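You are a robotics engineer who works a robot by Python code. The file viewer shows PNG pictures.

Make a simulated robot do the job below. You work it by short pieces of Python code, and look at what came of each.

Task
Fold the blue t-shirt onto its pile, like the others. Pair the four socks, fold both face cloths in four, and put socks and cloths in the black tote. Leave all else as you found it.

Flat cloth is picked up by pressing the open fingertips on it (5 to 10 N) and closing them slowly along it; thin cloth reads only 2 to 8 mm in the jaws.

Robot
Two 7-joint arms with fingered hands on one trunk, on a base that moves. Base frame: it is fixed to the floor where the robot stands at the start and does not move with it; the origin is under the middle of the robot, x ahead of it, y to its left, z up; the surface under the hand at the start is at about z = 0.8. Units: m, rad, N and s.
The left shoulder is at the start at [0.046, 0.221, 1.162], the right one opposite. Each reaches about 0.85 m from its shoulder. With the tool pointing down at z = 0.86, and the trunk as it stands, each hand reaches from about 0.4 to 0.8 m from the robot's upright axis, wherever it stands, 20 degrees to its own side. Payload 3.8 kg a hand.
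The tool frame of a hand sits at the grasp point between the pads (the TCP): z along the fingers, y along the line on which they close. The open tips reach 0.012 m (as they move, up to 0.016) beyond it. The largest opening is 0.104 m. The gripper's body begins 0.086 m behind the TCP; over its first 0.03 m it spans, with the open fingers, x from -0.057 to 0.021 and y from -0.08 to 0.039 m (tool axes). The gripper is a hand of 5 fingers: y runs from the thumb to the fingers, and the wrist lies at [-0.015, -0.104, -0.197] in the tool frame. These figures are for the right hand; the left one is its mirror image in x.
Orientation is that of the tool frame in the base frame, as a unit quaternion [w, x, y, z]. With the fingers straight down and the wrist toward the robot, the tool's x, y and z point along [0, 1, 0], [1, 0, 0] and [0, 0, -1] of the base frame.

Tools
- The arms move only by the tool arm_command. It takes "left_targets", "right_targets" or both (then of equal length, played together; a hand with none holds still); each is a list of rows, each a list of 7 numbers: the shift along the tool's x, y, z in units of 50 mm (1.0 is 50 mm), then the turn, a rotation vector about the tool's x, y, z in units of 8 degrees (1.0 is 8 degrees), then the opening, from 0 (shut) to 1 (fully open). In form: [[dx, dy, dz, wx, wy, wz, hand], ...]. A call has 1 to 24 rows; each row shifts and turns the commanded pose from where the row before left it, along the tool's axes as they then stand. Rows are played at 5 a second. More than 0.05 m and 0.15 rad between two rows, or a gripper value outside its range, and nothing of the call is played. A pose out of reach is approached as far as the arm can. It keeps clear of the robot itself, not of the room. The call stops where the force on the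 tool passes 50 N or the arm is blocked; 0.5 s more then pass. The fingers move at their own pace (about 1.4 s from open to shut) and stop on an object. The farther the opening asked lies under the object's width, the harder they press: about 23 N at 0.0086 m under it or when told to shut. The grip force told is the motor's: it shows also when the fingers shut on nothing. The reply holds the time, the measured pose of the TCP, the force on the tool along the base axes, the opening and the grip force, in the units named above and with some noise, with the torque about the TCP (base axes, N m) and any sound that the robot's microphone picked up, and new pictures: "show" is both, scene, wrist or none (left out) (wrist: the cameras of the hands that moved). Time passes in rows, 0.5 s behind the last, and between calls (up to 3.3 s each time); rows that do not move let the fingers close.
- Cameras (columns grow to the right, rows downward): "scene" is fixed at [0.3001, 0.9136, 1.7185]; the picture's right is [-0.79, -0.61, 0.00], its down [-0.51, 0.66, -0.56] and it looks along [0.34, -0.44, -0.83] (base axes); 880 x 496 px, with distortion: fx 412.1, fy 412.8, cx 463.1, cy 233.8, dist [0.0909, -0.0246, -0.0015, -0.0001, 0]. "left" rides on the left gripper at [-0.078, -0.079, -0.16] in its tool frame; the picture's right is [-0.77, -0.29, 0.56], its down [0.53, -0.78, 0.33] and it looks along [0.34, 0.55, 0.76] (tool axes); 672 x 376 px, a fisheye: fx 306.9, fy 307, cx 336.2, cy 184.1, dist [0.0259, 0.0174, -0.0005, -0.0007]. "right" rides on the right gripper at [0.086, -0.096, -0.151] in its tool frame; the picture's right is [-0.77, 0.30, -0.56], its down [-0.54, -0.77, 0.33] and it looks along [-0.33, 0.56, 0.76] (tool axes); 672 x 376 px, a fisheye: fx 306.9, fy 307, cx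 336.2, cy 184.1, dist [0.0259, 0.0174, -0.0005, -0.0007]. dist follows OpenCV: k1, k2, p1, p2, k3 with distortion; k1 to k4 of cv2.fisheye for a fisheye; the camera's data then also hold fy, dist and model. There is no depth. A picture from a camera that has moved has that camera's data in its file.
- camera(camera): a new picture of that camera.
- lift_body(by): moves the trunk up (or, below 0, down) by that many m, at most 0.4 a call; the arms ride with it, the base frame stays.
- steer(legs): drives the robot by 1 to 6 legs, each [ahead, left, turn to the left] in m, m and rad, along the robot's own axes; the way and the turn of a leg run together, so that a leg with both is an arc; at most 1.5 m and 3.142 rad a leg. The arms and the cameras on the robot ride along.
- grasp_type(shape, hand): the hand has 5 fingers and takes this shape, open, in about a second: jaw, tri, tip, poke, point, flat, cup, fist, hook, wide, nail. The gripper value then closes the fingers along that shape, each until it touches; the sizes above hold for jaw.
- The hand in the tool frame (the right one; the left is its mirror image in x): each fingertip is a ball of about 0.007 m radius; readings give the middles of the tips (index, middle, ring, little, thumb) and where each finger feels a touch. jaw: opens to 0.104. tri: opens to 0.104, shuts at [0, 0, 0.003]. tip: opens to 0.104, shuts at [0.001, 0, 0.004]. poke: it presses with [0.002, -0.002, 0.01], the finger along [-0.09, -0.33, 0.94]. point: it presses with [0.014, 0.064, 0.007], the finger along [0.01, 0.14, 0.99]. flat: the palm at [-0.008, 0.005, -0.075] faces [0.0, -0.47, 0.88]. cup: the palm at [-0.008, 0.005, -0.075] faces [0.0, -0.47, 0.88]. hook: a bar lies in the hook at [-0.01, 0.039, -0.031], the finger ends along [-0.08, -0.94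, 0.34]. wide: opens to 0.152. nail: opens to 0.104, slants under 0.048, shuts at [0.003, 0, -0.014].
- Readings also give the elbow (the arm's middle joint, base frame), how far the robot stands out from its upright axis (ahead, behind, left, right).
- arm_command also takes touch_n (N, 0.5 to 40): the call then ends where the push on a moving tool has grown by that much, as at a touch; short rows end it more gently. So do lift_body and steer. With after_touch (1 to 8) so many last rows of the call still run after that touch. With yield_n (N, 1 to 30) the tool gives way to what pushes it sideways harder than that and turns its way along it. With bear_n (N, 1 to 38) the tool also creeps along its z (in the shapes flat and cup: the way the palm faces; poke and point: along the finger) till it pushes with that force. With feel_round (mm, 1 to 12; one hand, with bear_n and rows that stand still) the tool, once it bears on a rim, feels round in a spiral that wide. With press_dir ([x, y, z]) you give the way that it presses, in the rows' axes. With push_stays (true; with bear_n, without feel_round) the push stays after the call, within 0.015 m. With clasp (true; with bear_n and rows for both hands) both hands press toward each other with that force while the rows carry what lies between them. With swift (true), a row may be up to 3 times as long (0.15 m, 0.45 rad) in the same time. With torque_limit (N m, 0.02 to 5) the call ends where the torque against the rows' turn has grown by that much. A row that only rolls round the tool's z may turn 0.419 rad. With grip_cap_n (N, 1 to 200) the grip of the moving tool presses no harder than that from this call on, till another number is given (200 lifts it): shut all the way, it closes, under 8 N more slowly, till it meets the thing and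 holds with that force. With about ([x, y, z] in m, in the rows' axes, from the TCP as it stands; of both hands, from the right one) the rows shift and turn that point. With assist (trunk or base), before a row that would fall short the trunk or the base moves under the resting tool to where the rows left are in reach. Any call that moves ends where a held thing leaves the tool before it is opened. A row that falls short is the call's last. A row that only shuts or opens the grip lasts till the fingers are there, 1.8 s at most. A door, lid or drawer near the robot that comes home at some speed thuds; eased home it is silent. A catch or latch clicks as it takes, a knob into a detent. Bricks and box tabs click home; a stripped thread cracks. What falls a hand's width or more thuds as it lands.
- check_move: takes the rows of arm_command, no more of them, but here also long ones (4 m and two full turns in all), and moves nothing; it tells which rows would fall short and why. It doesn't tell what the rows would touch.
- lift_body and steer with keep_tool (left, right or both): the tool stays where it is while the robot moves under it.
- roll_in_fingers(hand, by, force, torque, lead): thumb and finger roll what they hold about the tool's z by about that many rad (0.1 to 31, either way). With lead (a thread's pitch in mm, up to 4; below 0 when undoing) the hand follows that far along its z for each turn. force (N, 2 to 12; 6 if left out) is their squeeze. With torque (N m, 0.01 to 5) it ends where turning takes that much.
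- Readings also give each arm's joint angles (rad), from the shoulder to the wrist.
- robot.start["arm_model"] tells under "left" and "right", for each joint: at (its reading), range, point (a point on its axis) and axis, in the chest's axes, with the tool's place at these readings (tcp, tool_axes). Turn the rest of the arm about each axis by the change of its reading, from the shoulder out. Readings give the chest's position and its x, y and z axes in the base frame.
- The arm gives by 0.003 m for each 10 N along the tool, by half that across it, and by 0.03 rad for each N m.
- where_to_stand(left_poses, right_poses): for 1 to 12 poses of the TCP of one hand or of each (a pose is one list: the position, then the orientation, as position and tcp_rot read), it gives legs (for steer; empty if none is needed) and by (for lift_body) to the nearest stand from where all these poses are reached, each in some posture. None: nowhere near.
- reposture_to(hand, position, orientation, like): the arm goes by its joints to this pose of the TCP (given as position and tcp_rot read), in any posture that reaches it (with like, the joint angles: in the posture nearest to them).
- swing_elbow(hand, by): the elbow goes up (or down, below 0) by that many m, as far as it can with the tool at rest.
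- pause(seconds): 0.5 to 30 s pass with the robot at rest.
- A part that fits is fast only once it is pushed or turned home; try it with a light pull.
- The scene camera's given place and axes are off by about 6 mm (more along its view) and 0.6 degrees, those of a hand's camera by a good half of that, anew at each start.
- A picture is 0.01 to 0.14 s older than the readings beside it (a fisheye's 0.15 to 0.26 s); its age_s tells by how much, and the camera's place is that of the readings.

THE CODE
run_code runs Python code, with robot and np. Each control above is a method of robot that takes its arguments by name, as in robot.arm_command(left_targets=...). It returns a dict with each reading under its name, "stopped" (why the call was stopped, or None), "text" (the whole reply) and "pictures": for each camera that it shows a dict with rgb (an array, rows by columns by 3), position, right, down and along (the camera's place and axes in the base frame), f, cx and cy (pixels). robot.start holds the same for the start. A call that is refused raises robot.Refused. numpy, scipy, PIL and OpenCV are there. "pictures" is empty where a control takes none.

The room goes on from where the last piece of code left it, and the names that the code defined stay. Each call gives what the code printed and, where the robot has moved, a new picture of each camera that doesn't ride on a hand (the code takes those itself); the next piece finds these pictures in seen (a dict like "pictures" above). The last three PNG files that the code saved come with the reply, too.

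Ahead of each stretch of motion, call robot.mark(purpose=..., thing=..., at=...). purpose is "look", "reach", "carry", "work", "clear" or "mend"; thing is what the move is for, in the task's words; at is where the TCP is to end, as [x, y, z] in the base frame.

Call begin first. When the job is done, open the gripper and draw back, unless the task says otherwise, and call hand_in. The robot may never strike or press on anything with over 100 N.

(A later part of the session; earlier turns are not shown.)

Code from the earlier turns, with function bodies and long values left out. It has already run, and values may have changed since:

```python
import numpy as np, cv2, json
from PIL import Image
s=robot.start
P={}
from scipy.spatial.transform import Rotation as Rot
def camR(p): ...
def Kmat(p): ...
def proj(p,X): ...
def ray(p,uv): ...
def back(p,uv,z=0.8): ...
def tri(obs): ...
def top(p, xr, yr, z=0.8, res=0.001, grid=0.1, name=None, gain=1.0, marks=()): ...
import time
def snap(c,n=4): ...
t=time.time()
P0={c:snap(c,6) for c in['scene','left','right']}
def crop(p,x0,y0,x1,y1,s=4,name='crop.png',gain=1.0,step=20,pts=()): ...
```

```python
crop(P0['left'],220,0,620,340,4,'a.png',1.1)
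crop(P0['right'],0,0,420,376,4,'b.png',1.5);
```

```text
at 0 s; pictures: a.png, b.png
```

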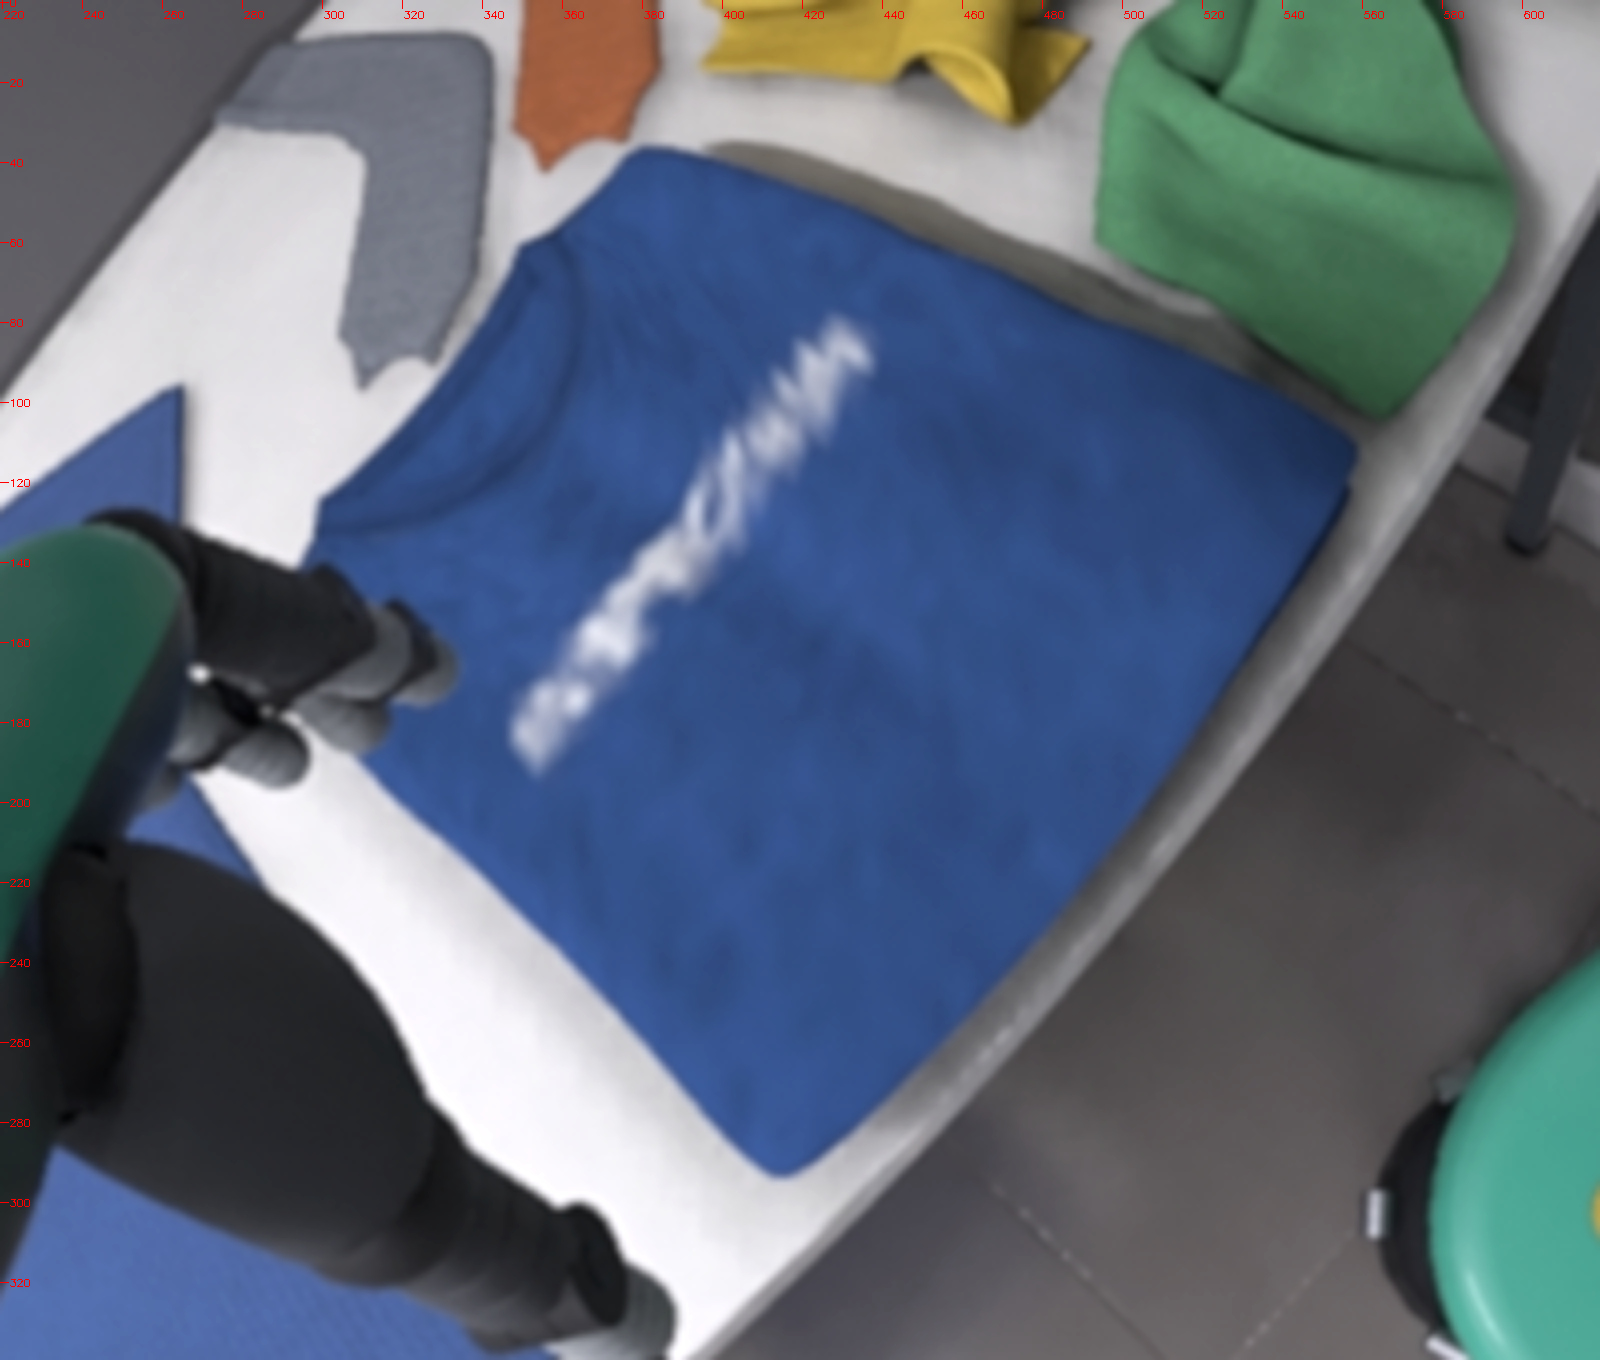

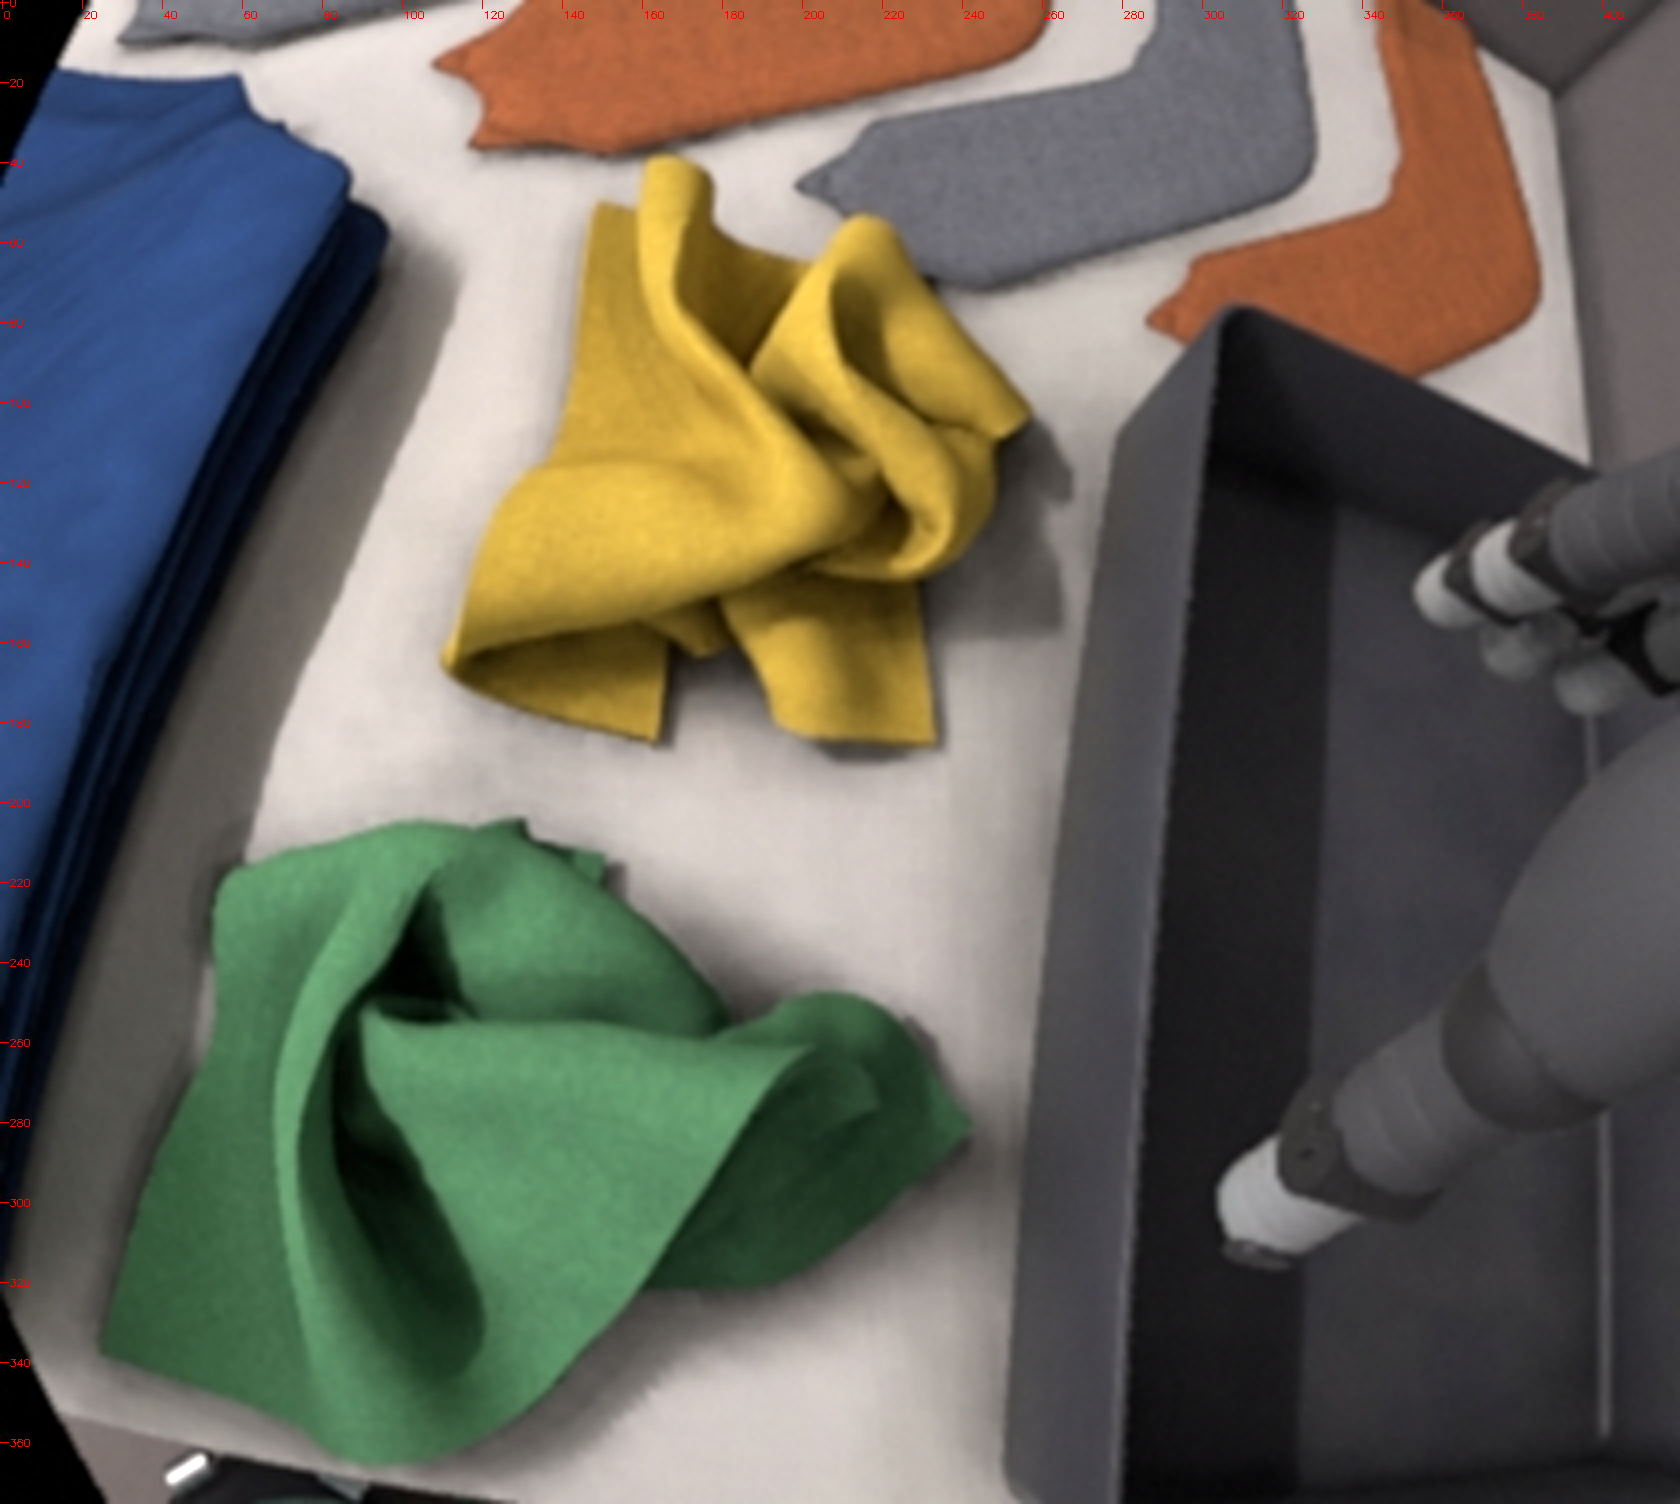

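```python
def S(x,y,x0=320,y0=60,s=5): return (x0+x/s-.5,y0+y/s-.5)
def Lc(x,y): return S(x,y,220,0,4)
def Rc(x,y): return S(x,y,0,0,4)
M={
'g1 toeL':dict(scene=S(568,971),left=Lc(363,390),right=None),
'g1 toeR':dict(scene=S(645,939),left=Lc(436,365),right=Rc(118,42)),
'o1 toeL':dict(scene=S(657,763),left=Lc(545,172),right=Rc(432,65)),
'o1 toeR':dict(scene=S(731,735),left=Lc(628,140),right=Rc(469,148)),
'g2 toeL':dict(scene=S(737,580),right=Rc(795,186)),
'o2 toeL':dict(scene=S(807,419),right=Rc(1145,321)),
'y c1':dict(scene=S(773,668),left=Lc(701,68),right=Rc(595,203)),
'y c2':dict(scene=S(1092,642),left=Lc(1092,40),right=Rc(659,743)),
'y c3':dict(scene=S(1090,538),right=Rc(937,745)),
'gr c1':dict(scene=S(1397,872),left=Lc(1385,424),right=Rc(100,1352)),
'sleeve':dict(scene=S(272,985),left=Lc(183,384)),
'tablecorner':dict(scene=S(441,87),right=Rc(1550,90)),
'pile neckR':dict(scene=S(713,830),left=Lc(522,246),right=Rc(240,76)),
'pile neckL':dict(scene=S(621,1056),left=Lc(320,498)),
'pile shR':dict(scene=S(808,745),left=Lc(640,148),right=Rc(348,172)),
'pile nearL':dict(scene=S(1335,1362),left=Lc(780,1177)),
'pile nearR':dict(scene=S(1408,888),left=Lc(1356,448)),
'tote farL':dict(scene=S(892,335),right=Rc(1228,308)),
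}
for k,m in M.items():
    X,e=tri([(P0[c],uv) for c,uv in m.items() if uv]); print(k,X.round(4),np.round(e,1))
def tipsW(r,h):
    q=r[h+'_tcp_rot']; R=Rot.from_quat([q[1],q[2],q[3],q[0]])
    return np.array(r[h+'_position'])+R.apply(np.array(r[h+'_fingertips']))
for h in['left','right']:
    uv=proj(P0['scene'],tipsW(robot.start,h)); print(h,((uv-[320,60]+.5)*5).round())
    uv=proj(P0[h],tipsW(robot.start,h)); print(h,((uv-([220,0] if h=='left' else [0,0])+.5)*4).round())
```

```text
g1 toeL [0.7012 0.5206 0.8099] [1.3 1.7]
g1 toeR [0.6905 0.4787 0.8008] [2.6 2.5 4. ]
o1 toeL [0.7576 0.3829 0.8013] [2.5 2.7 3.6]
o1 toeR [0.7364 0.342  0.802 ] [2.4 2.2 3.5]
g2 toeL [0.804  0.2453 0.7986] [1.8 3.8]
o2 toeL [0.8502 0.1109 0.7995] [1.9 3.8]
y c1 [0.7447 0.2911 0.8053] [2.2 2.  3.5]
y c2 [0.6102 0.1602 0.8002] [1.7 2.  2.4]
y c3 [0.6554 0.0897 0.7967] [1.4 3.7]
gr c1 [0.397  0.2034 0.8017] [2.  1.6 3.4]
sleeve [0.8132 0.6208 0.8134] [1.  1.2]
tablecorner [1.2523e+00 9.0000e-04 8.0100e-01] [2.5 3.2]
pile neckR [0.6961 0.4115 0.8204] [2.4 2.3 3.7]
pile neckL [0.6397 0.5516 0.8273] [0.4 0.6]
pile shR [0.6836 0.3424 0.833 ] [2.1 2.3 3.4]
pile nearL [0.291  0.4803 0.834 ] [0.7 1.3]
pile nearR [0.381  0.2331 0.8366] [0.8 1.8]
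tote farL [0.8034 0.092  0.8747] [0.9 2. ]
left [[1297. 1011.]
 [1274. 1041.]
 [1251. 1064.]
 [1250. 1072.]
 [1575. 1188.]]
left [[ 433.  658.]
 [ 372.  708.]
 [ 287.  742.]
 [ 167.  768.]
 [ 643. 1303.]]
right [[1197.  224.]
 [1214.  207.]
 [1232.  184.]
 [1256.  141.]
 [1402.  304.]]
right [[1465.  598.]
 [1531.  651.]
 [1605.  692.]
 [1726.  707.]
 [1299. 1211.]]
at 0 s; pictures: none, as the robot has not moved
```

```python
from scipy.optimize import least_squares
CAL={c:np.zeros(6) for c in['scene','left','right']}
def fix(p,c,cal=None):
    k=(CAL[c] if cal is None else cal)
    q=dict(p); R=camR(p); 
    U,_,Vt=np.linalg.svd(R); R=U@Vt
    q['position']=p['position']+k[:3]@R
    R2=Rot.from_rotvec(k[3:]).as_matrix().T@R
    q['right'],q['down'],q['along']=R2
    return q
OBS=[]  # (list of (cam,p,uv), known X or None, z prior)
onz={'g1 toeL':.803,'g1 toeR':.803,'o1 toeL':.803,'o1 toeR':.803,'g2 toeL':.803,'o2 toeL':.803,'tablecorner':.8,'y c1':.803,'y c2':.803,'y c3':.803,'sleeve':.804,'gr c1':.803}
for k,m in M.items():
    OBS.append(dict(name=k,obs=[(c,{a:b for a,b in P0[c].items() if a!='rgb'},uv) for c,uv in m.items() if uv],X=None,z=onz.get(k)))
tl=tipsW(robot.start,'left'); tr=tipsW(robot.start,'right')
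ps={c:{a:b for a,b in P0[c].items() if a!='rgb'} for c in P0}
OBS.append(dict(name='rthumb',obs=[('scene',ps['scene'],S(1399,324))],X=tr[4],z=None))
OBS.append(dict(name='rindex',obs=[('scene',ps['scene'],S(1194,241))],X=tr[0],z=None))
OBS.append(dict(name='lthumb',obs=[('scene',ps['scene'],S(1573,1210))],X=tl[4],z=None))
def bundle(OBS,verbose=True):
    cams=['scene','left','right']
    X0=[o['X'] if o['X'] is not None else (tri([(fix(p,c),uv) for c,p,uv in o['obs']])[0]) for o in OBS]
    x0=np.r_[np.concatenate([CAL[c] for c in cams]),np.ravel(X0)]
    def f(x):
        cal={c:x[6*i:6*i+6] for i,c in enumerate(cams)}; Xs=x[18:].reshape(-1,3); r=[]
        for c in cams:
            s=1 if c=='scene' else .6
            r+=list(cal[c][:3]/(np.array([.005,.005,.008])*s))+list(cal[c][3:]/(.008*s))
        for o,X in zip(OBS,Xs):
            for c,p,uv in o['obs']: r+=list((proj(fix(p,c,cal[c]),X)-uv)/(0.7 if c=='scene' else 1.2))
            if o['X'] is not None: r+=list((X-o['X'])/.003)
            if o['z'] is not None: r.append((X[2]-o['z'])/.003)
        return np.array(r)
    s=least_squares(f,x0,loss='soft_l1',x_scale=0.01)
    for i,c in enumerate(cams): CAL[c]=s.x[6*i:6*i+6]
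    Xs=s.x[18:].reshape(-1,3)
    if verbose:
        for c in cams: print(c,CAL[c].round(4))
        for o,X in zip(OBS,Xs): print(o['name'],X.round(4),[round(float(np.linalg.norm(proj(fix(p,c),X)-uv)),1) for c,p,uv in o['obs']])
    return Xs
Xs=bundle(OBS)
sc=fix(P0['scene'],'scene')
e=back(sc,[S(1490,520),S(1425,880),S(1350,1350),(567,495)],0.8); print(e)
b=back(sc,[S(441,87),S(0,768),(128,495)],0.8); print(b)
for pts in (e,b):
    d=pts[-1]-pts[0]; print(np.degrees(np.arctan2(-d[0],d[1])))
```

```text
scene [ 0.0004 -0.0015 -0.0046  0.0053 -0.0027  0.0037]
left [ 0.0031 -0.0019  0.0016  0.0013  0.0048  0.0017]
right [ 0.0021  0.0012 -0.0024 -0.0009 -0.0029 -0.004 ]
g1 toeL [0.7099 0.5152 0.8029] [0.2, 0.4]
g1 toeR [0.6907 0.4752 0.8022] [0.2, 0.3, 0.4]
o1 toeL [0.7581 0.3795 0.8022] [0.1, 0.5, 0.5]
o1 toeR [0.737  0.3388 0.803 ] [0.2, 0.3, 0.1]
g2 toeL [0.8051 0.2437 0.8028] [0.1, 0.1]
o2 toeL [0.8524 0.1087 0.8029] [0.3, 0.4]
y c1 [0.7461 0.2878 0.8053] [0.2, 0.1, 0.4]
y c2 [0.6098 0.1572 0.8024] [0.4, 0.1, 0.5]
y c3 [0.6554 0.0884 0.8029] [0.0, 0.0]
gr c1 [0.397  0.2013 0.8051] [0.6, 0.1, 0.6]
sleeve [0.8251 0.6162 0.8047] [0.1, 0.3]
tablecorner [ 1.2611 -0.0037  0.8007] [0.3, 1.0]
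pile neckR [0.6963 0.4082 0.8216] [0.0, 0.0, 0.1]
pile neckL [0.6475 0.5464 0.8212] [0.4, 1.1]
pile shR [0.6837 0.3392 0.8344] [0.1, 0.1, 0.2]
pile nearL [0.2936 0.476  0.831 ] [0.0, 0.0]
pile nearR [0.3844 0.2256 0.8312] [0.0, 0.0]
tote farL [0.8054 0.0898 0.8769] [1.1, 0.9]
rthumb [0.5373 0.0295 0.9858] [0.2]
rindex [0.655  0.0351 0.9853] [0.2]
lthumb [0.2536 0.4535 1.0045] [0.3]
[[ 0.47281458 -0.06906641  0.8       ]
 [ 0.38273158  0.1913143   0.8       ]
 [ 0.29071708  0.45132125  0.8       ]
 [ 0.17766254  0.76332304  0.8       ]]
[[ 1.26072482 -0.00355705  0.8       ]
 [ 1.04668526  0.60391641  0.8       ]
 [ 0.82017974  1.24309902  0.8       ]]
19.52369594021881
19.46246116603677
at 0 s; pictures: none, as the robot has not moved
```

```python
TH=np.radians(19.5)
RT=Rot.from_euler('z',TH)
def W(p): return RT.apply(np.asarray(p,float).reshape(-1,3)).reshape(np.shape(p))      # table -> base
def T(p): return RT.inv().apply(np.asarray(p,float).reshape(-1,3)).reshape(np.shape(p)) # base -> table
def toT(p):
    q=dict(p)
    for k in('position','right','down','along'): q[k]=T(p[k])
    return q
def cam(c,n=2): 
    p=snap(c,n); q=toT(fix(p,c)); q['raw']={a:b for a,b in p.items() if a!='rgb'}; return q
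sc=toT(fix(P0['scene'],'scene')); SC0=sc
top(sc,(0.38,1.25),(-0.5,1.0),z=0.803,res=0.001,name='top.png');
for n,uv in dict(hemR=(569.5,372.5),pitR=(393.8,314),slvLow=(409,299),slvTop=(374,256.5),shR=(300,301.5),neckR=(241,347.5),neckL=(192,420.5),neckbaseR=(252,343),neckbaseL=(193,432),hem2=(551,495),shL2=(173,495)).items():
    print(n,back(sc,uv,0.805).round(4))
for o,X in zip(OBS,Xs): print(o['name'],T(X).round(3))
print(T(e),T(b))
```

```text
hemR [0.453  0.4416 0.805 ]
pitR [0.8704 0.4359 0.805 ]
slvLow [0.851  0.3891 0.805 ]
slvTop [0.983  0.3052 0.805 ]
shR [1.0966 0.4736 0.805 ]
neckR [1.1604 0.6093 0.805 ]
neckL [1.1609 0.7628 0.805 ]
neckbaseR [1.1437 0.5936 0.805 ]
neckbaseL [1.145  0.7795 0.805 ]
hem2 [0.4509 0.6703 0.805 ]
shL2 [1.1087 0.875  0.805 ]
g1 toeL [0.841 0.249 0.803]
g1 toeR [0.81  0.217 0.802]
o1 toeL [0.841 0.105 0.802]
o1 toeR [0.808 0.073 0.803]
g2 toeL [ 0.84  -0.039  0.803]
o2 toeL [ 0.84  -0.182  0.803]
y c1 [0.799 0.022 0.805]
y c2 [ 0.627 -0.055  0.802]
y c3 [ 0.647 -0.135  0.803]
gr c1 [0.441 0.057 0.805]
sleeve [0.983 0.305 0.805]
tablecorner [ 1.188 -0.424  0.801]
pile neckR [0.793 0.152 0.822]
pile neckL [0.793 0.299 0.821]
pile shR [0.758 0.092 0.834]
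pile nearL [0.436 0.351 0.831]
pile nearR [0.438 0.084 0.831]
tote farL [ 0.789 -0.184  0.877]
rthumb [ 0.516 -0.152  0.986]
rindex [ 0.629 -0.186  0.985]
lthumb [0.39  0.343 1.004]
[[ 0.42263981 -0.22293361  0.8       ]
 [ 0.42464069  0.05258237  0.8       ]
 [ 0.42469611  0.32839079  0.8       ]
 [ 0.42227455  0.66023499  0.8       ]] [[ 1.18722416 -0.42419162  0.8       ]
 [ 1.18824039  0.21988595  0.8       ]
 [ 1.18809043  0.89801509  0.8       ]]
at 0 s; pictures: top.png
```

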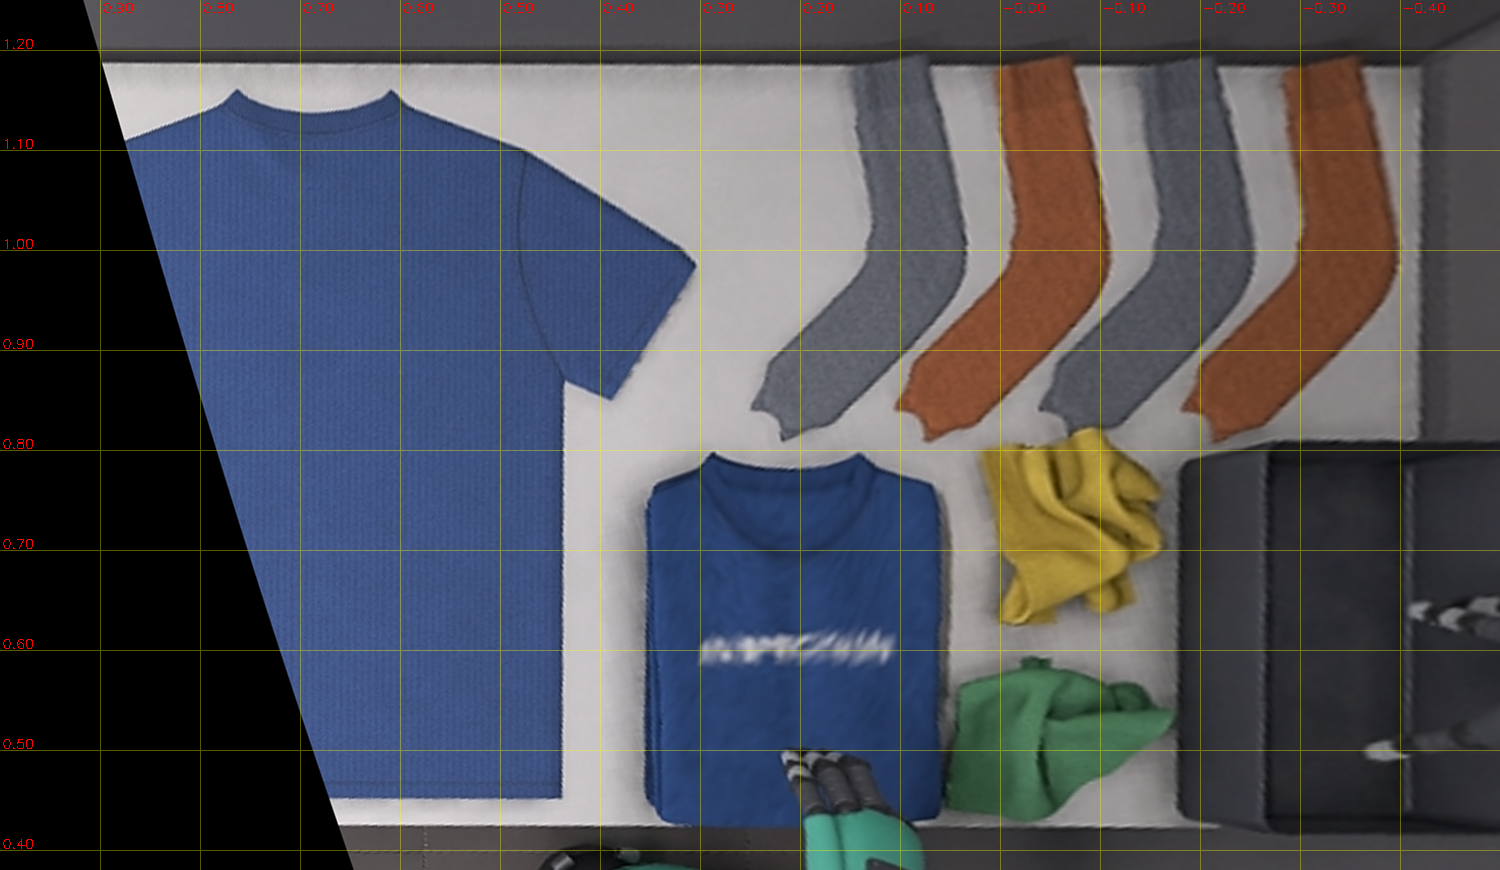

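```python
crop(P0['scene'],560,100,880,460,4,'a.png',1.6)
Image.fromarray(np.clip(cv2.resize(P0['left']['rgb'],None,fx=2,fy=2,interpolation=cv2.INTER_CUBIC)*1.6,0,255).astype(np.uint8)).save('b.png')
import shutil,os
print(shutil.which('gcc'),shutil.which('cc'),os.cpu_count())
```

```text
None None 2
at 0 s; pictures: a.png, b.png
```

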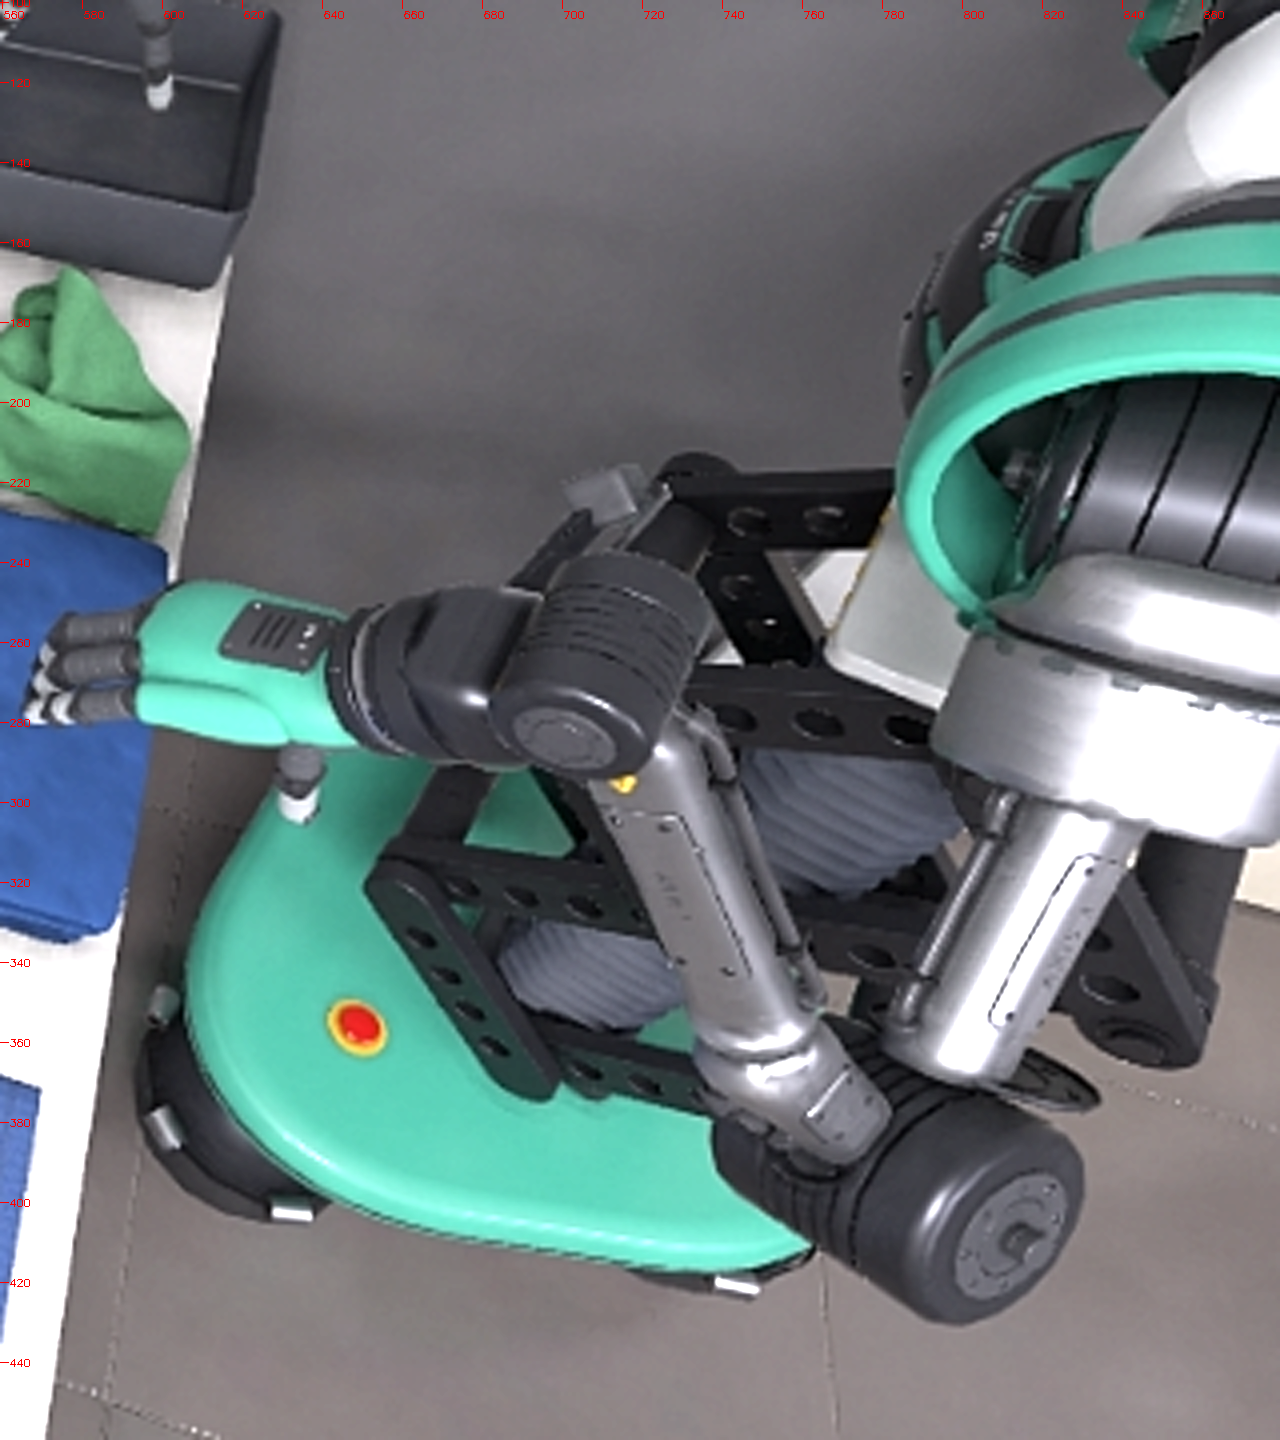

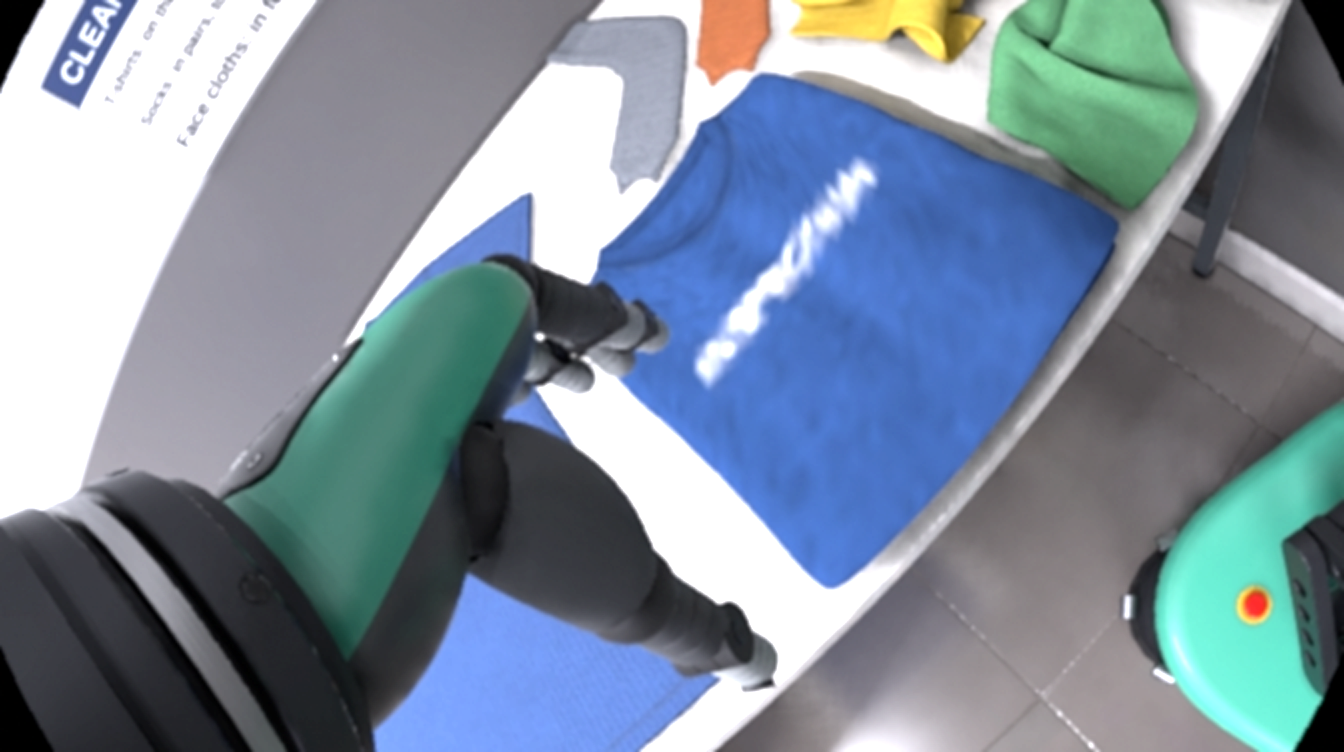

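```python
scb=fix(P0['scene'],'scene'); lb=fix(P0['left'],'left')
def Sb(x,y): return S(x,y,560,100,4)
print('button',tri([(scb,Sb(357,1027)),(lb,(627,302))]))
print('roller',tri([(scb,Sb(163,1127)),(lb,(563.5,303))]))
print('roller2',tri([(scb,Sb(163,1003)),(lb,(583,272))]))
print('lowknee',tri([(scb,Sb(366,885)),(lb,(642,274))]))
print('leg foot',T(back(lb,(601,136),0.0)))
def aty(p,uv,y):
    d=ray(p,uv)[0]; return p['position']+d*(y-p['position'][1])/d[1]
for y in(-0.08,-0.1,-0.12,-0.14): print('upknee R',y,aty(scb,Sb(662,470),y).round(3))
for y in(0.08,0.1,0.12,0.14): print('lowknee L',y,aty(scb,Sb(366,885),y).round(3),'rear',aty(scb,Sb(1140,1050),y).round(3),'plate',aty(scb,Sb(826,655),y).round(3),'uplink',aty(scb,Sb(735,720),y).round(3),aty(scb,Sb(910,730),y).round(3))
for y in(-0.08,-0.1,-0.12,-0.14): print('uplink R',y,aty(scb,Sb(748,520),y).round(3),aty(scb,Sb(826,520),y).round(3))
for y in(0,0.05,0.1): print('chest',y,aty(scb,Sb(902,350),y).round(3))
for uv in [Sb(186,980),Sb(230,860),Sb(290,770),Sb(250,1130),Sb(400,1225),Sb(700,1268)]: print(back(scb,uv,0.25).round(3))
```

```text
button (array([0.07971542, 0.14072969, 0.25752381]), [0.039027011720821236, 0.04421775860894766])
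roller (array([0.16255518, 0.2820006 , 0.15819499]), [0.5077755093785603, 0.5435255239396456])
roller2 (array([0.21319787, 0.19211793, 0.186567  ]), [1.0724588805990642, 1.2382016607370674])
lowknee (array([0.14716078, 0.13624818, 0.46160198]), [1.058316385326184, 1.416391702361492])
leg foot [ 0.47006594 -0.37534325  0.        ]
upknee R -0.08 [ 0.155 -0.08   0.776]
upknee R -0.1 [ 0.152 -0.1    0.757]
upknee R -0.12 [ 0.149 -0.12   0.738]
upknee R -0.14 [ 0.146 -0.14   0.719]
lowknee L 0.08 [0.139 0.08  0.37 ] rear [-0.226  0.08   0.665] plate [0.049 0.08  0.852] uplink [0.053 0.08  0.766] [-0.009  0.08   0.826]
lowknee L 0.1 [0.143 0.1   0.402] rear [-0.214  0.1    0.69 ] plate [0.055 0.1   0.873] uplink [0.059 0.1   0.789] [-0.002  0.1    0.848]
lowknee L 0.12 [0.147 0.12  0.435] rear [-0.201  0.12   0.716] plate [0.061 0.12  0.894] uplink [0.065 0.12  0.812] [0.005 0.12  0.869]
lowknee L 0.14 [0.151 0.14  0.467] rear [-0.189  0.14   0.741] plate [0.067 0.14  0.914] uplink [0.071 0.14  0.835] [0.013 0.14  0.891]
uplink R -0.08 [ 0.095 -0.08   0.768] [ 0.063 -0.08   0.796]
uplink R -0.1 [ 0.091 -0.1    0.748] [ 0.058 -0.1    0.777]
uplink R -0.12 [ 0.087 -0.12   0.729] [ 0.053 -0.12   0.758]
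uplink R -0.14 [ 0.083 -0.14   0.71 ] [ 0.049 -0.14   0.74 ]
chest 0 [0.118 0.    1.001]
chest 0.05 [0.128 0.05  1.04 ]
chest 0.1 [0.138 0.1   1.08 ]
[0.214 0.19  0.25 ]
[0.233 0.06  0.25 ]
[ 0.229 -0.062  0.25 ]
[0.114 0.276 0.25 ]
[-0.013  0.27   0.25 ]
[-0.207  0.154  0.25 ]
at 0 s; pictures: none, as the robot has not moved
```

```python
AM=robot.start['arm_model']
def q2R(q): return Rot.from_quat([q[1],q[2],q[3],q[0]])
def R2q(R): q=R.as_quat(); return [float(q[3]),float(q[0]),float(q[1]),float(q[2])]
def rodr(a,t):
    K=np.array([[0,-a[2],a[1]],[a[2],0,-a[0]],[-a[1],a[0],0]]); return np.eye(3)+np.sin(t)*K+(1-np.cos(t))*K@K
MOD={}
for h in AM:
    m=AM[h]; A=np.array(m['axis']); A/=np.linalg.norm(A,axis=1,keepdims=True)
    U,_,Vt=np.linalg.svd(np.array(m['tool_axes']).T)
    MOD[h]=dict(at=np.array(m['at']),lo=np.array(m['range'])[:,0],hi=np.array(m['range'])[:,1],P=np.array(m['point']),A=A,tcp=np.array(m['tcp']),R=U@Vt)
def fk(h,q):
    m=MOD[h]; R=np.eye(3); t=np.zeros(3); Ps=[];As=[]
    for i in range(7):
        Ps.append(R@m['P'][i]+t); As.append(R@m['A'][i])
        Ri=rodr(m['A'][i],q[i]-m['at'][i]); t=R@(m['P'][i]-Ri@m['P'][i])+t; R=R@Ri
    return R@m['tcp']+t,R@m['R'],np.array(Ps),np.array(As)
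def ik(h,p,R,q0,it=60,mar=0.04):
    m=MOD[h]; q=np.array(q0,float); lo=m['lo']+mar; hi=m['hi']-mar
    for k in range(it):
        x,Rc,Ps,As=fk(h,q); e=np.r_[p-x,0.3*Rot.from_matrix(R@Rc.T).as_rotvec()]
        if np.linalg.norm(e)<3e-4: break
        J=np.r_[np.cross(As,x-Ps).T,0.3*As.T]; w=np.ones(7)
        for _ in range(3):
            Jw=J*w; dq=w*(Jw.T@np.linalg.solve(Jw@Jw.T+4e-4*np.eye(6),e))
            bad=((q<=lo+1e-6)&(dq<0))|((q>=hi-1e-6)&(dq>0))
            if not bad.any(): break
            w[bad]=0
        dq*=min(1,0.3/max(1e-9,np.abs(dq).max())); q=np.clip(q+dq,lo,hi)
    return q,np.linalg.norm(e)
RD=Rot.from_matrix(np.array([[0,1,0],[1,0,0],[0,0,-1.]]).T)
def ori(yaw=0,roll=0,pitch=0):
    """table frame: yaw of tool y from +u (deg); roll>0 swings the fingertips toward the hand's left; pitch>0 swings them forward"""
    return Rot.from_euler('z',yaw,degrees=True)*Rot.from_euler('x',roll,degrees=True)*Rot.from_euler('y',-pitch,degrees=True)*RD
def pose7(p,R): return [float(a) for a in W(p)]+R2q(RT*R)
for name,L,Rr in [('far only',[pose7([1.07,0.57,0.81],ori(0))],None),('far only .98',[pose7([0.98,0.33,0.81],ori(0))],None),
   ('both',[pose7([1.07,0.57,0.81],ori(0)),pose7([1.07,0.8,0.81],ori(0))],[pose7([0.49,0.57,0.81],ori(0)),pose7([0.49,0.8,0.81],ori(0))]),
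   ('both2',[pose7([0.49,0.57,0.81],ori(0)),pose7([0.49,0.8,0.81],ori(0))],[pose7([1.07,0.57,0.81],ori(0)),pose7([1.07,0.8,0.81],ori(0))])]:
    kw={}
    if L: kw['left_poses']=L
    if Rr: kw['right_poses']=Rr
    try: r=robot.where_to_stand(**kw); print(name,r)
    except Exception as e: print(name,e)
for h in MOD: print(h,fk(h,MOD[h]['at']*0)[2].round(3),fk(h,MOD[h]['at']*0)[3].round(2),fk(h,MOD[h]['at']*0)[0].round(3),fk(h,MOD[h]['at']*0)[1].round(2))
```

```text
far only {'stopped': None, 'text': 'legs: [[0.15, 0.525, 0.0]]\nby: -0.1', 'legs': [[0.15, 0.525, 0.0]], 'by': -0.1, 'pictures': {}}
far only .98 {'stopped': None, 'text': 'legs: [[0.225, 0.15, 0.0]]\nby: -0.1', 'legs': [[0.225, 0.15, 0.0]], 'by': -0.1, 'pictures': {}}
both {'stopped': None, 'text': 'legs: None\nby: None', 'legs': None, 'by': None, 'pictures': {}}
both2 {'stopped': None, 'text': 'legs: None\nby: None', 'legs': None, 'by': None, 'pictures': {}}
left [[ 0.04   0.152  0.   ]
 [ 0.04   0.221  0.   ]
 [ 0.04   0.221 -0.087]
 [ 0.069  0.221 -0.292]
 [ 0.04   0.221 -0.397]
 [ 0.04   0.221 -0.62 ]
 [ 0.04   0.221 -0.675]] [[ 0. -1. -0.]
 [ 1. -0.  0.]
 [-0. -0.  1.]
 [ 0. -1. -0.]
 [-0. -0.  1.]
 [ 0. -1.  0.]
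 [-0.  0.  1.]] [ 0.005  0.206 -0.84 ] [[-0.   0.8 -0.6]
 [ 1.   0.  -0. ]
 [-0.  -0.6 -0.8]]
right [[ 0.04  -0.152  0.   ]
 [ 0.04  -0.221  0.   ]
 [ 0.04  -0.221 -0.087]
 [ 0.069 -0.221 -0.292]
 [ 0.04  -0.221 -0.397]
 [ 0.04  -0.221 -0.62 ]
 [ 0.04  -0.221 -0.675]] [[ 0. -1. -0.]
 [-1.  0. -0.]
 [ 0.  0. -1.]
 [ 0. -1. -0.]
 [ 0.  0. -1.]
 [ 0. -1. -0.]
 [ 0.  0. -1.]] [ 0.005 -0.206 -0.84 ] [[-0.   0.8 -0.6]
 [ 1.   0.   0. ]
 [ 0.  -0.6 -0.8]]
at 0 s; pictures: scene
```

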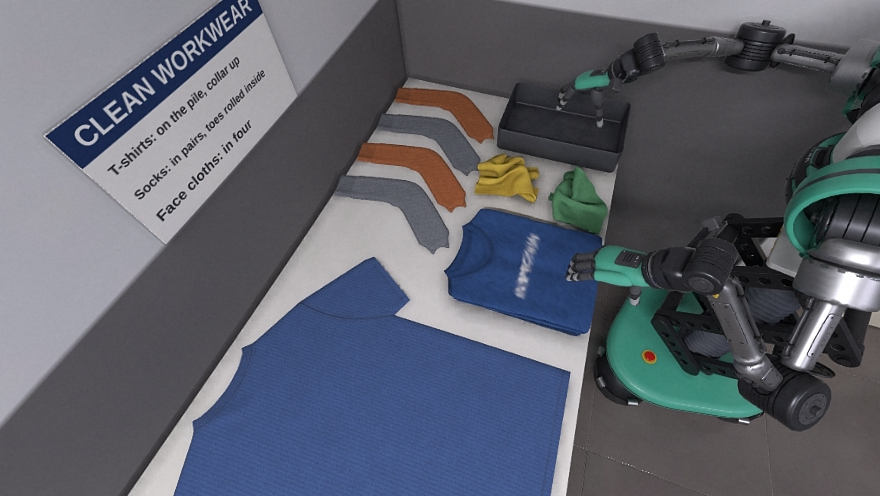

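```python
def chestT(u,v,psi,z=1.167,pitch=7.16,x=0.006):
    Rz=Rot.from_euler('z',psi,degrees=True); R=(Rz*Rot.from_euler('y',pitch,degrees=True)).as_matrix()
    return np.array([u,v,0])+Rz.apply([x,0,z]),R
SEED={'left':[np.array([0.8,0.5,0.5,1.4,0,-1.2,0.]),MOD['left']['at']],'right':[np.array([0.8,0.5,-0.5,1.4,0,-1.2,0.]),MOD['right']['at']]}
def wristT(h,p,R): return np.array(p)+R.apply([-0.015 if h=='right' else 0.015,-0.104,-0.197])
def shoulderT(h,C): return C[0]+C[1]@np.array([0.04,0.221 if h=='left' else -0.221,0])
def solve(h,p,R,C,seeds=None):
    pc=C[1].T@(np.array(p)-C[0]); Rc=C[1].T@R.as_matrix(); best=None
    for s in (seeds or SEED[h]):
        q,e=ik(h,pc,Rc,s)
        if best is None or e<best[1]: best=(q,e)
        if e<1e-3: break
    return best
# far hand (right): distance shoulder-wrist for several stands
for psi in(0,20,30,40,50,60):
    c=np.cos(np.radians(psi));s_=np.sin(np.radians(psi))
    u0=0.424-0.045-(0.17*c+0.14*s_)
    for z in(1.167,1.07):
        best=None
        for v0 in np.arange(0.2,1.0,0.05):
            C=chestT(u0,v0,psi,z); sh=shoulderT('right',C)
            d=[min(np.linalg.norm(wristT('right',p,ori(y))-sh) for y in(-15,0,15)) for p in([0.975,0.335,0.81],[0.975,0.77,0.81],[1.07,0.57,0.81],[1.07,0.8,0.81])]
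            if best is None or max(d)<max(best[1]): best=(v0,d)
        C=chestT(u0,best[0],psi,z)
        print(psi,z,round(u0,3),round(best[0],2),np.round(best[1],3),shoulderT('right',C).round(2),shoulderT('left',C).round(2))
```

```text
0 1.167 0.209 0.9 [0.717 0.64  0.734 0.736] [0.25 0.68 1.16] [0.25 1.12 1.16]
0 1.07 0.209 0.9 [0.702 0.624 0.72  0.722] [0.25 0.68 1.07] [0.25 1.12 1.07]
20 1.167 0.171 0.9 [0.701 0.603 0.705 0.698] [0.29 0.71 1.16] [0.14 1.12 1.16]
20 1.07 0.171 0.9 [0.686 0.586 0.69  0.683] [0.29 0.71 1.07] [0.14 1.12 1.07]
30 1.167 0.162 0.85 [0.669 0.585 0.679 0.68 ] [0.31 0.68 1.16] [0.09 1.06 1.16]
30 1.07 0.162 0.85 [0.654 0.567 0.664 0.665] [0.31 0.68 1.07] [0.09 1.06 1.07]
40 1.167 0.159 0.8 [0.639 0.565 0.653 0.661] [0.34 0.66 1.16] [0.05 1.   1.16]
40 1.07 0.159 0.8 [0.622 0.547 0.637 0.645] [0.34 0.66 1.07] [0.05 1.   1.07]
50 1.167 0.162 0.8 [0.635 0.537 0.634 0.631] [0.36 0.69 1.16] [0.02 0.98 1.16]
50 1.07 0.162 0.8 [0.618 0.517 0.617 0.615] [0.36 0.69 1.07] [0.02 0.98 1.07]
60 1.167 0.173 0.75 [0.607 0.514 0.607 0.609] [0.39 0.68 1.16] [0.   0.9  1.16]
60 1.07 0.173 0.75 [0.589 0.493 0.59  0.591] [0.39 0.68 1.07] [0.   0.9  1.07]
at 0 s; pictures: none, as the robot has not moved
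```

```python
ST=dict(robot.start)
def pose(h,r=None):
    r=r or ST
    return T(np.array(r[h+'_position'])), RT.inv()*q2R(r[h+'_tcp_rot'])
def row(p0,R0,p1,R1,g):
    return [float(a) for a in R0.inv().apply(np.array(p1)-p0)/0.05]+[float(a) for a in np.degrees((R0.inv()*R1).as_rotvec())/8]+[float(g)]
p0,R0=pose('right')
for x in(0.70,0.76,0.8,0.84,0.88,0.92,0.98):
    r=robot.check_move(right_targets=[row(p0,R0,T([x,-0.221,0.81]),RT.inv()*RD,1)])
    print(x,r['text'])
print(r.keys())
```

```text
0.7 every row is in reach
right fingertips at the last pose, as now bent (base frame): [[0.758, -0.215, 0.807], [0.759, -0.232, 0.806], [0.759, -0.249, 0.81], [0.757, -0.264, 0.829], [0.641, -0.221, 0.808]]
0.76 right hand would fall short: row 1 (row 1: the arm is stretched; short by 0.01 m and 0.0 rad; the last pose is in reach with the trunk moved by -0.1 m; with assist the robot looks for a place from which the rows are in reach)
right fingertips at the last pose, as now bent (base frame): [[0.818, -0.215, 0.807], [0.819, -0.232, 0.806], [0.819, -0.249, 0.81], [0.817, -0.264, 0.829], [0.701, -0.221, 0.808]]
0.8 right hand would fall short: row 1 (row 1: the arm is stretched; short by 0.07 m and 0.0 rad; the last pose is in reach with the trunk moved by -0.2 m; with assist the robot looks for a place from which the rows are in reach)
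right fingertips at the last pose, as now bent (base frame): [[0.858, -0.215, 0.807], [0.859, -0.232, 0.806], [0.859, -0.249, 0.81], [0.857, -0.264, 0.829], [0.741, -0.221, 0.808]]
0.84 right hand would fall short: row 1 (row 1: the arm is stretched; short by 0.124 m and 0.0 rad; the last pose is in reach with the trunk moved by -0.2 m; with assist the robot looks for a place from which the rows are in reach)
right fingertips at the last pose, as now bent (base frame): [[0.898, -0.215, 0.807], [0.899, -0.232, 0.806], [0.899, -0.249, 0.81], [0.897, -0.264, 0.829], [0.781, -0.221, 0.808]]
0.88 right hand would fall short: row 1 (row 1: the arm is stretched; short by 0.173 m and 0.0 rad; no clear posture reaches the last pose from here; it does with the base 0.1 m ahead and 0.0 to the left and the trunk moved by -0.15; with assist the robot looks for a place from which the rows are in reach)
right fingertips at the last pose, as now bent (base frame): [[0.938, -0.215, 0.807], [0.939, -0.232, 0.806], [0.939, -0.249, 0.81], [0.937, -0.264, 0.829], [0.821, -0.221, 0.808]]
0.92 right hand would fall short: row 1 (row 1: the arm is stretched; short by 0.219 m and 0.0 rad; no clear posture reaches the last pose from here; it does with the base 0.2 m ahead and 0.0 to the left and the trunk moved by -0.15; with assist the robot looks for a place from which the rows are in reach)
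right fingertips at the last pose, as now bent (base frame): [[0.978, -0.215, 0.807], [0.979, -0.232, 0.806], [0.979, -0.249, 0.81], [0.977, -0.264, 0.829], [0.861, -0.221, 0.808]]
0.98 right hand would fall short: row 1 (row 1: the arm is stretched; short by 0.284 m and 0.0 rad; no clear posture reaches the last pose from here; it does with the base 0.2 m ahead and 0.0 to the left and the trunk moved by -0.15; with assist the robot looks for a place from which the rows are in reach)
right fingertips at the last pose, as now bent (base frame): [[1.038, -0.215, 0.807], [1.039, -0.232, 0.806], [1.039, -0.249, 0.81], [1.037, -0.264, 0.829], [0.921, -0.221, 0.808]]
dict_keys(['stopped', 'text', 'right hand would fall short', 'right fingertips at the last pose, as now bent (base frame)', 'pictures'])
at 0 s; pictures: scene
```

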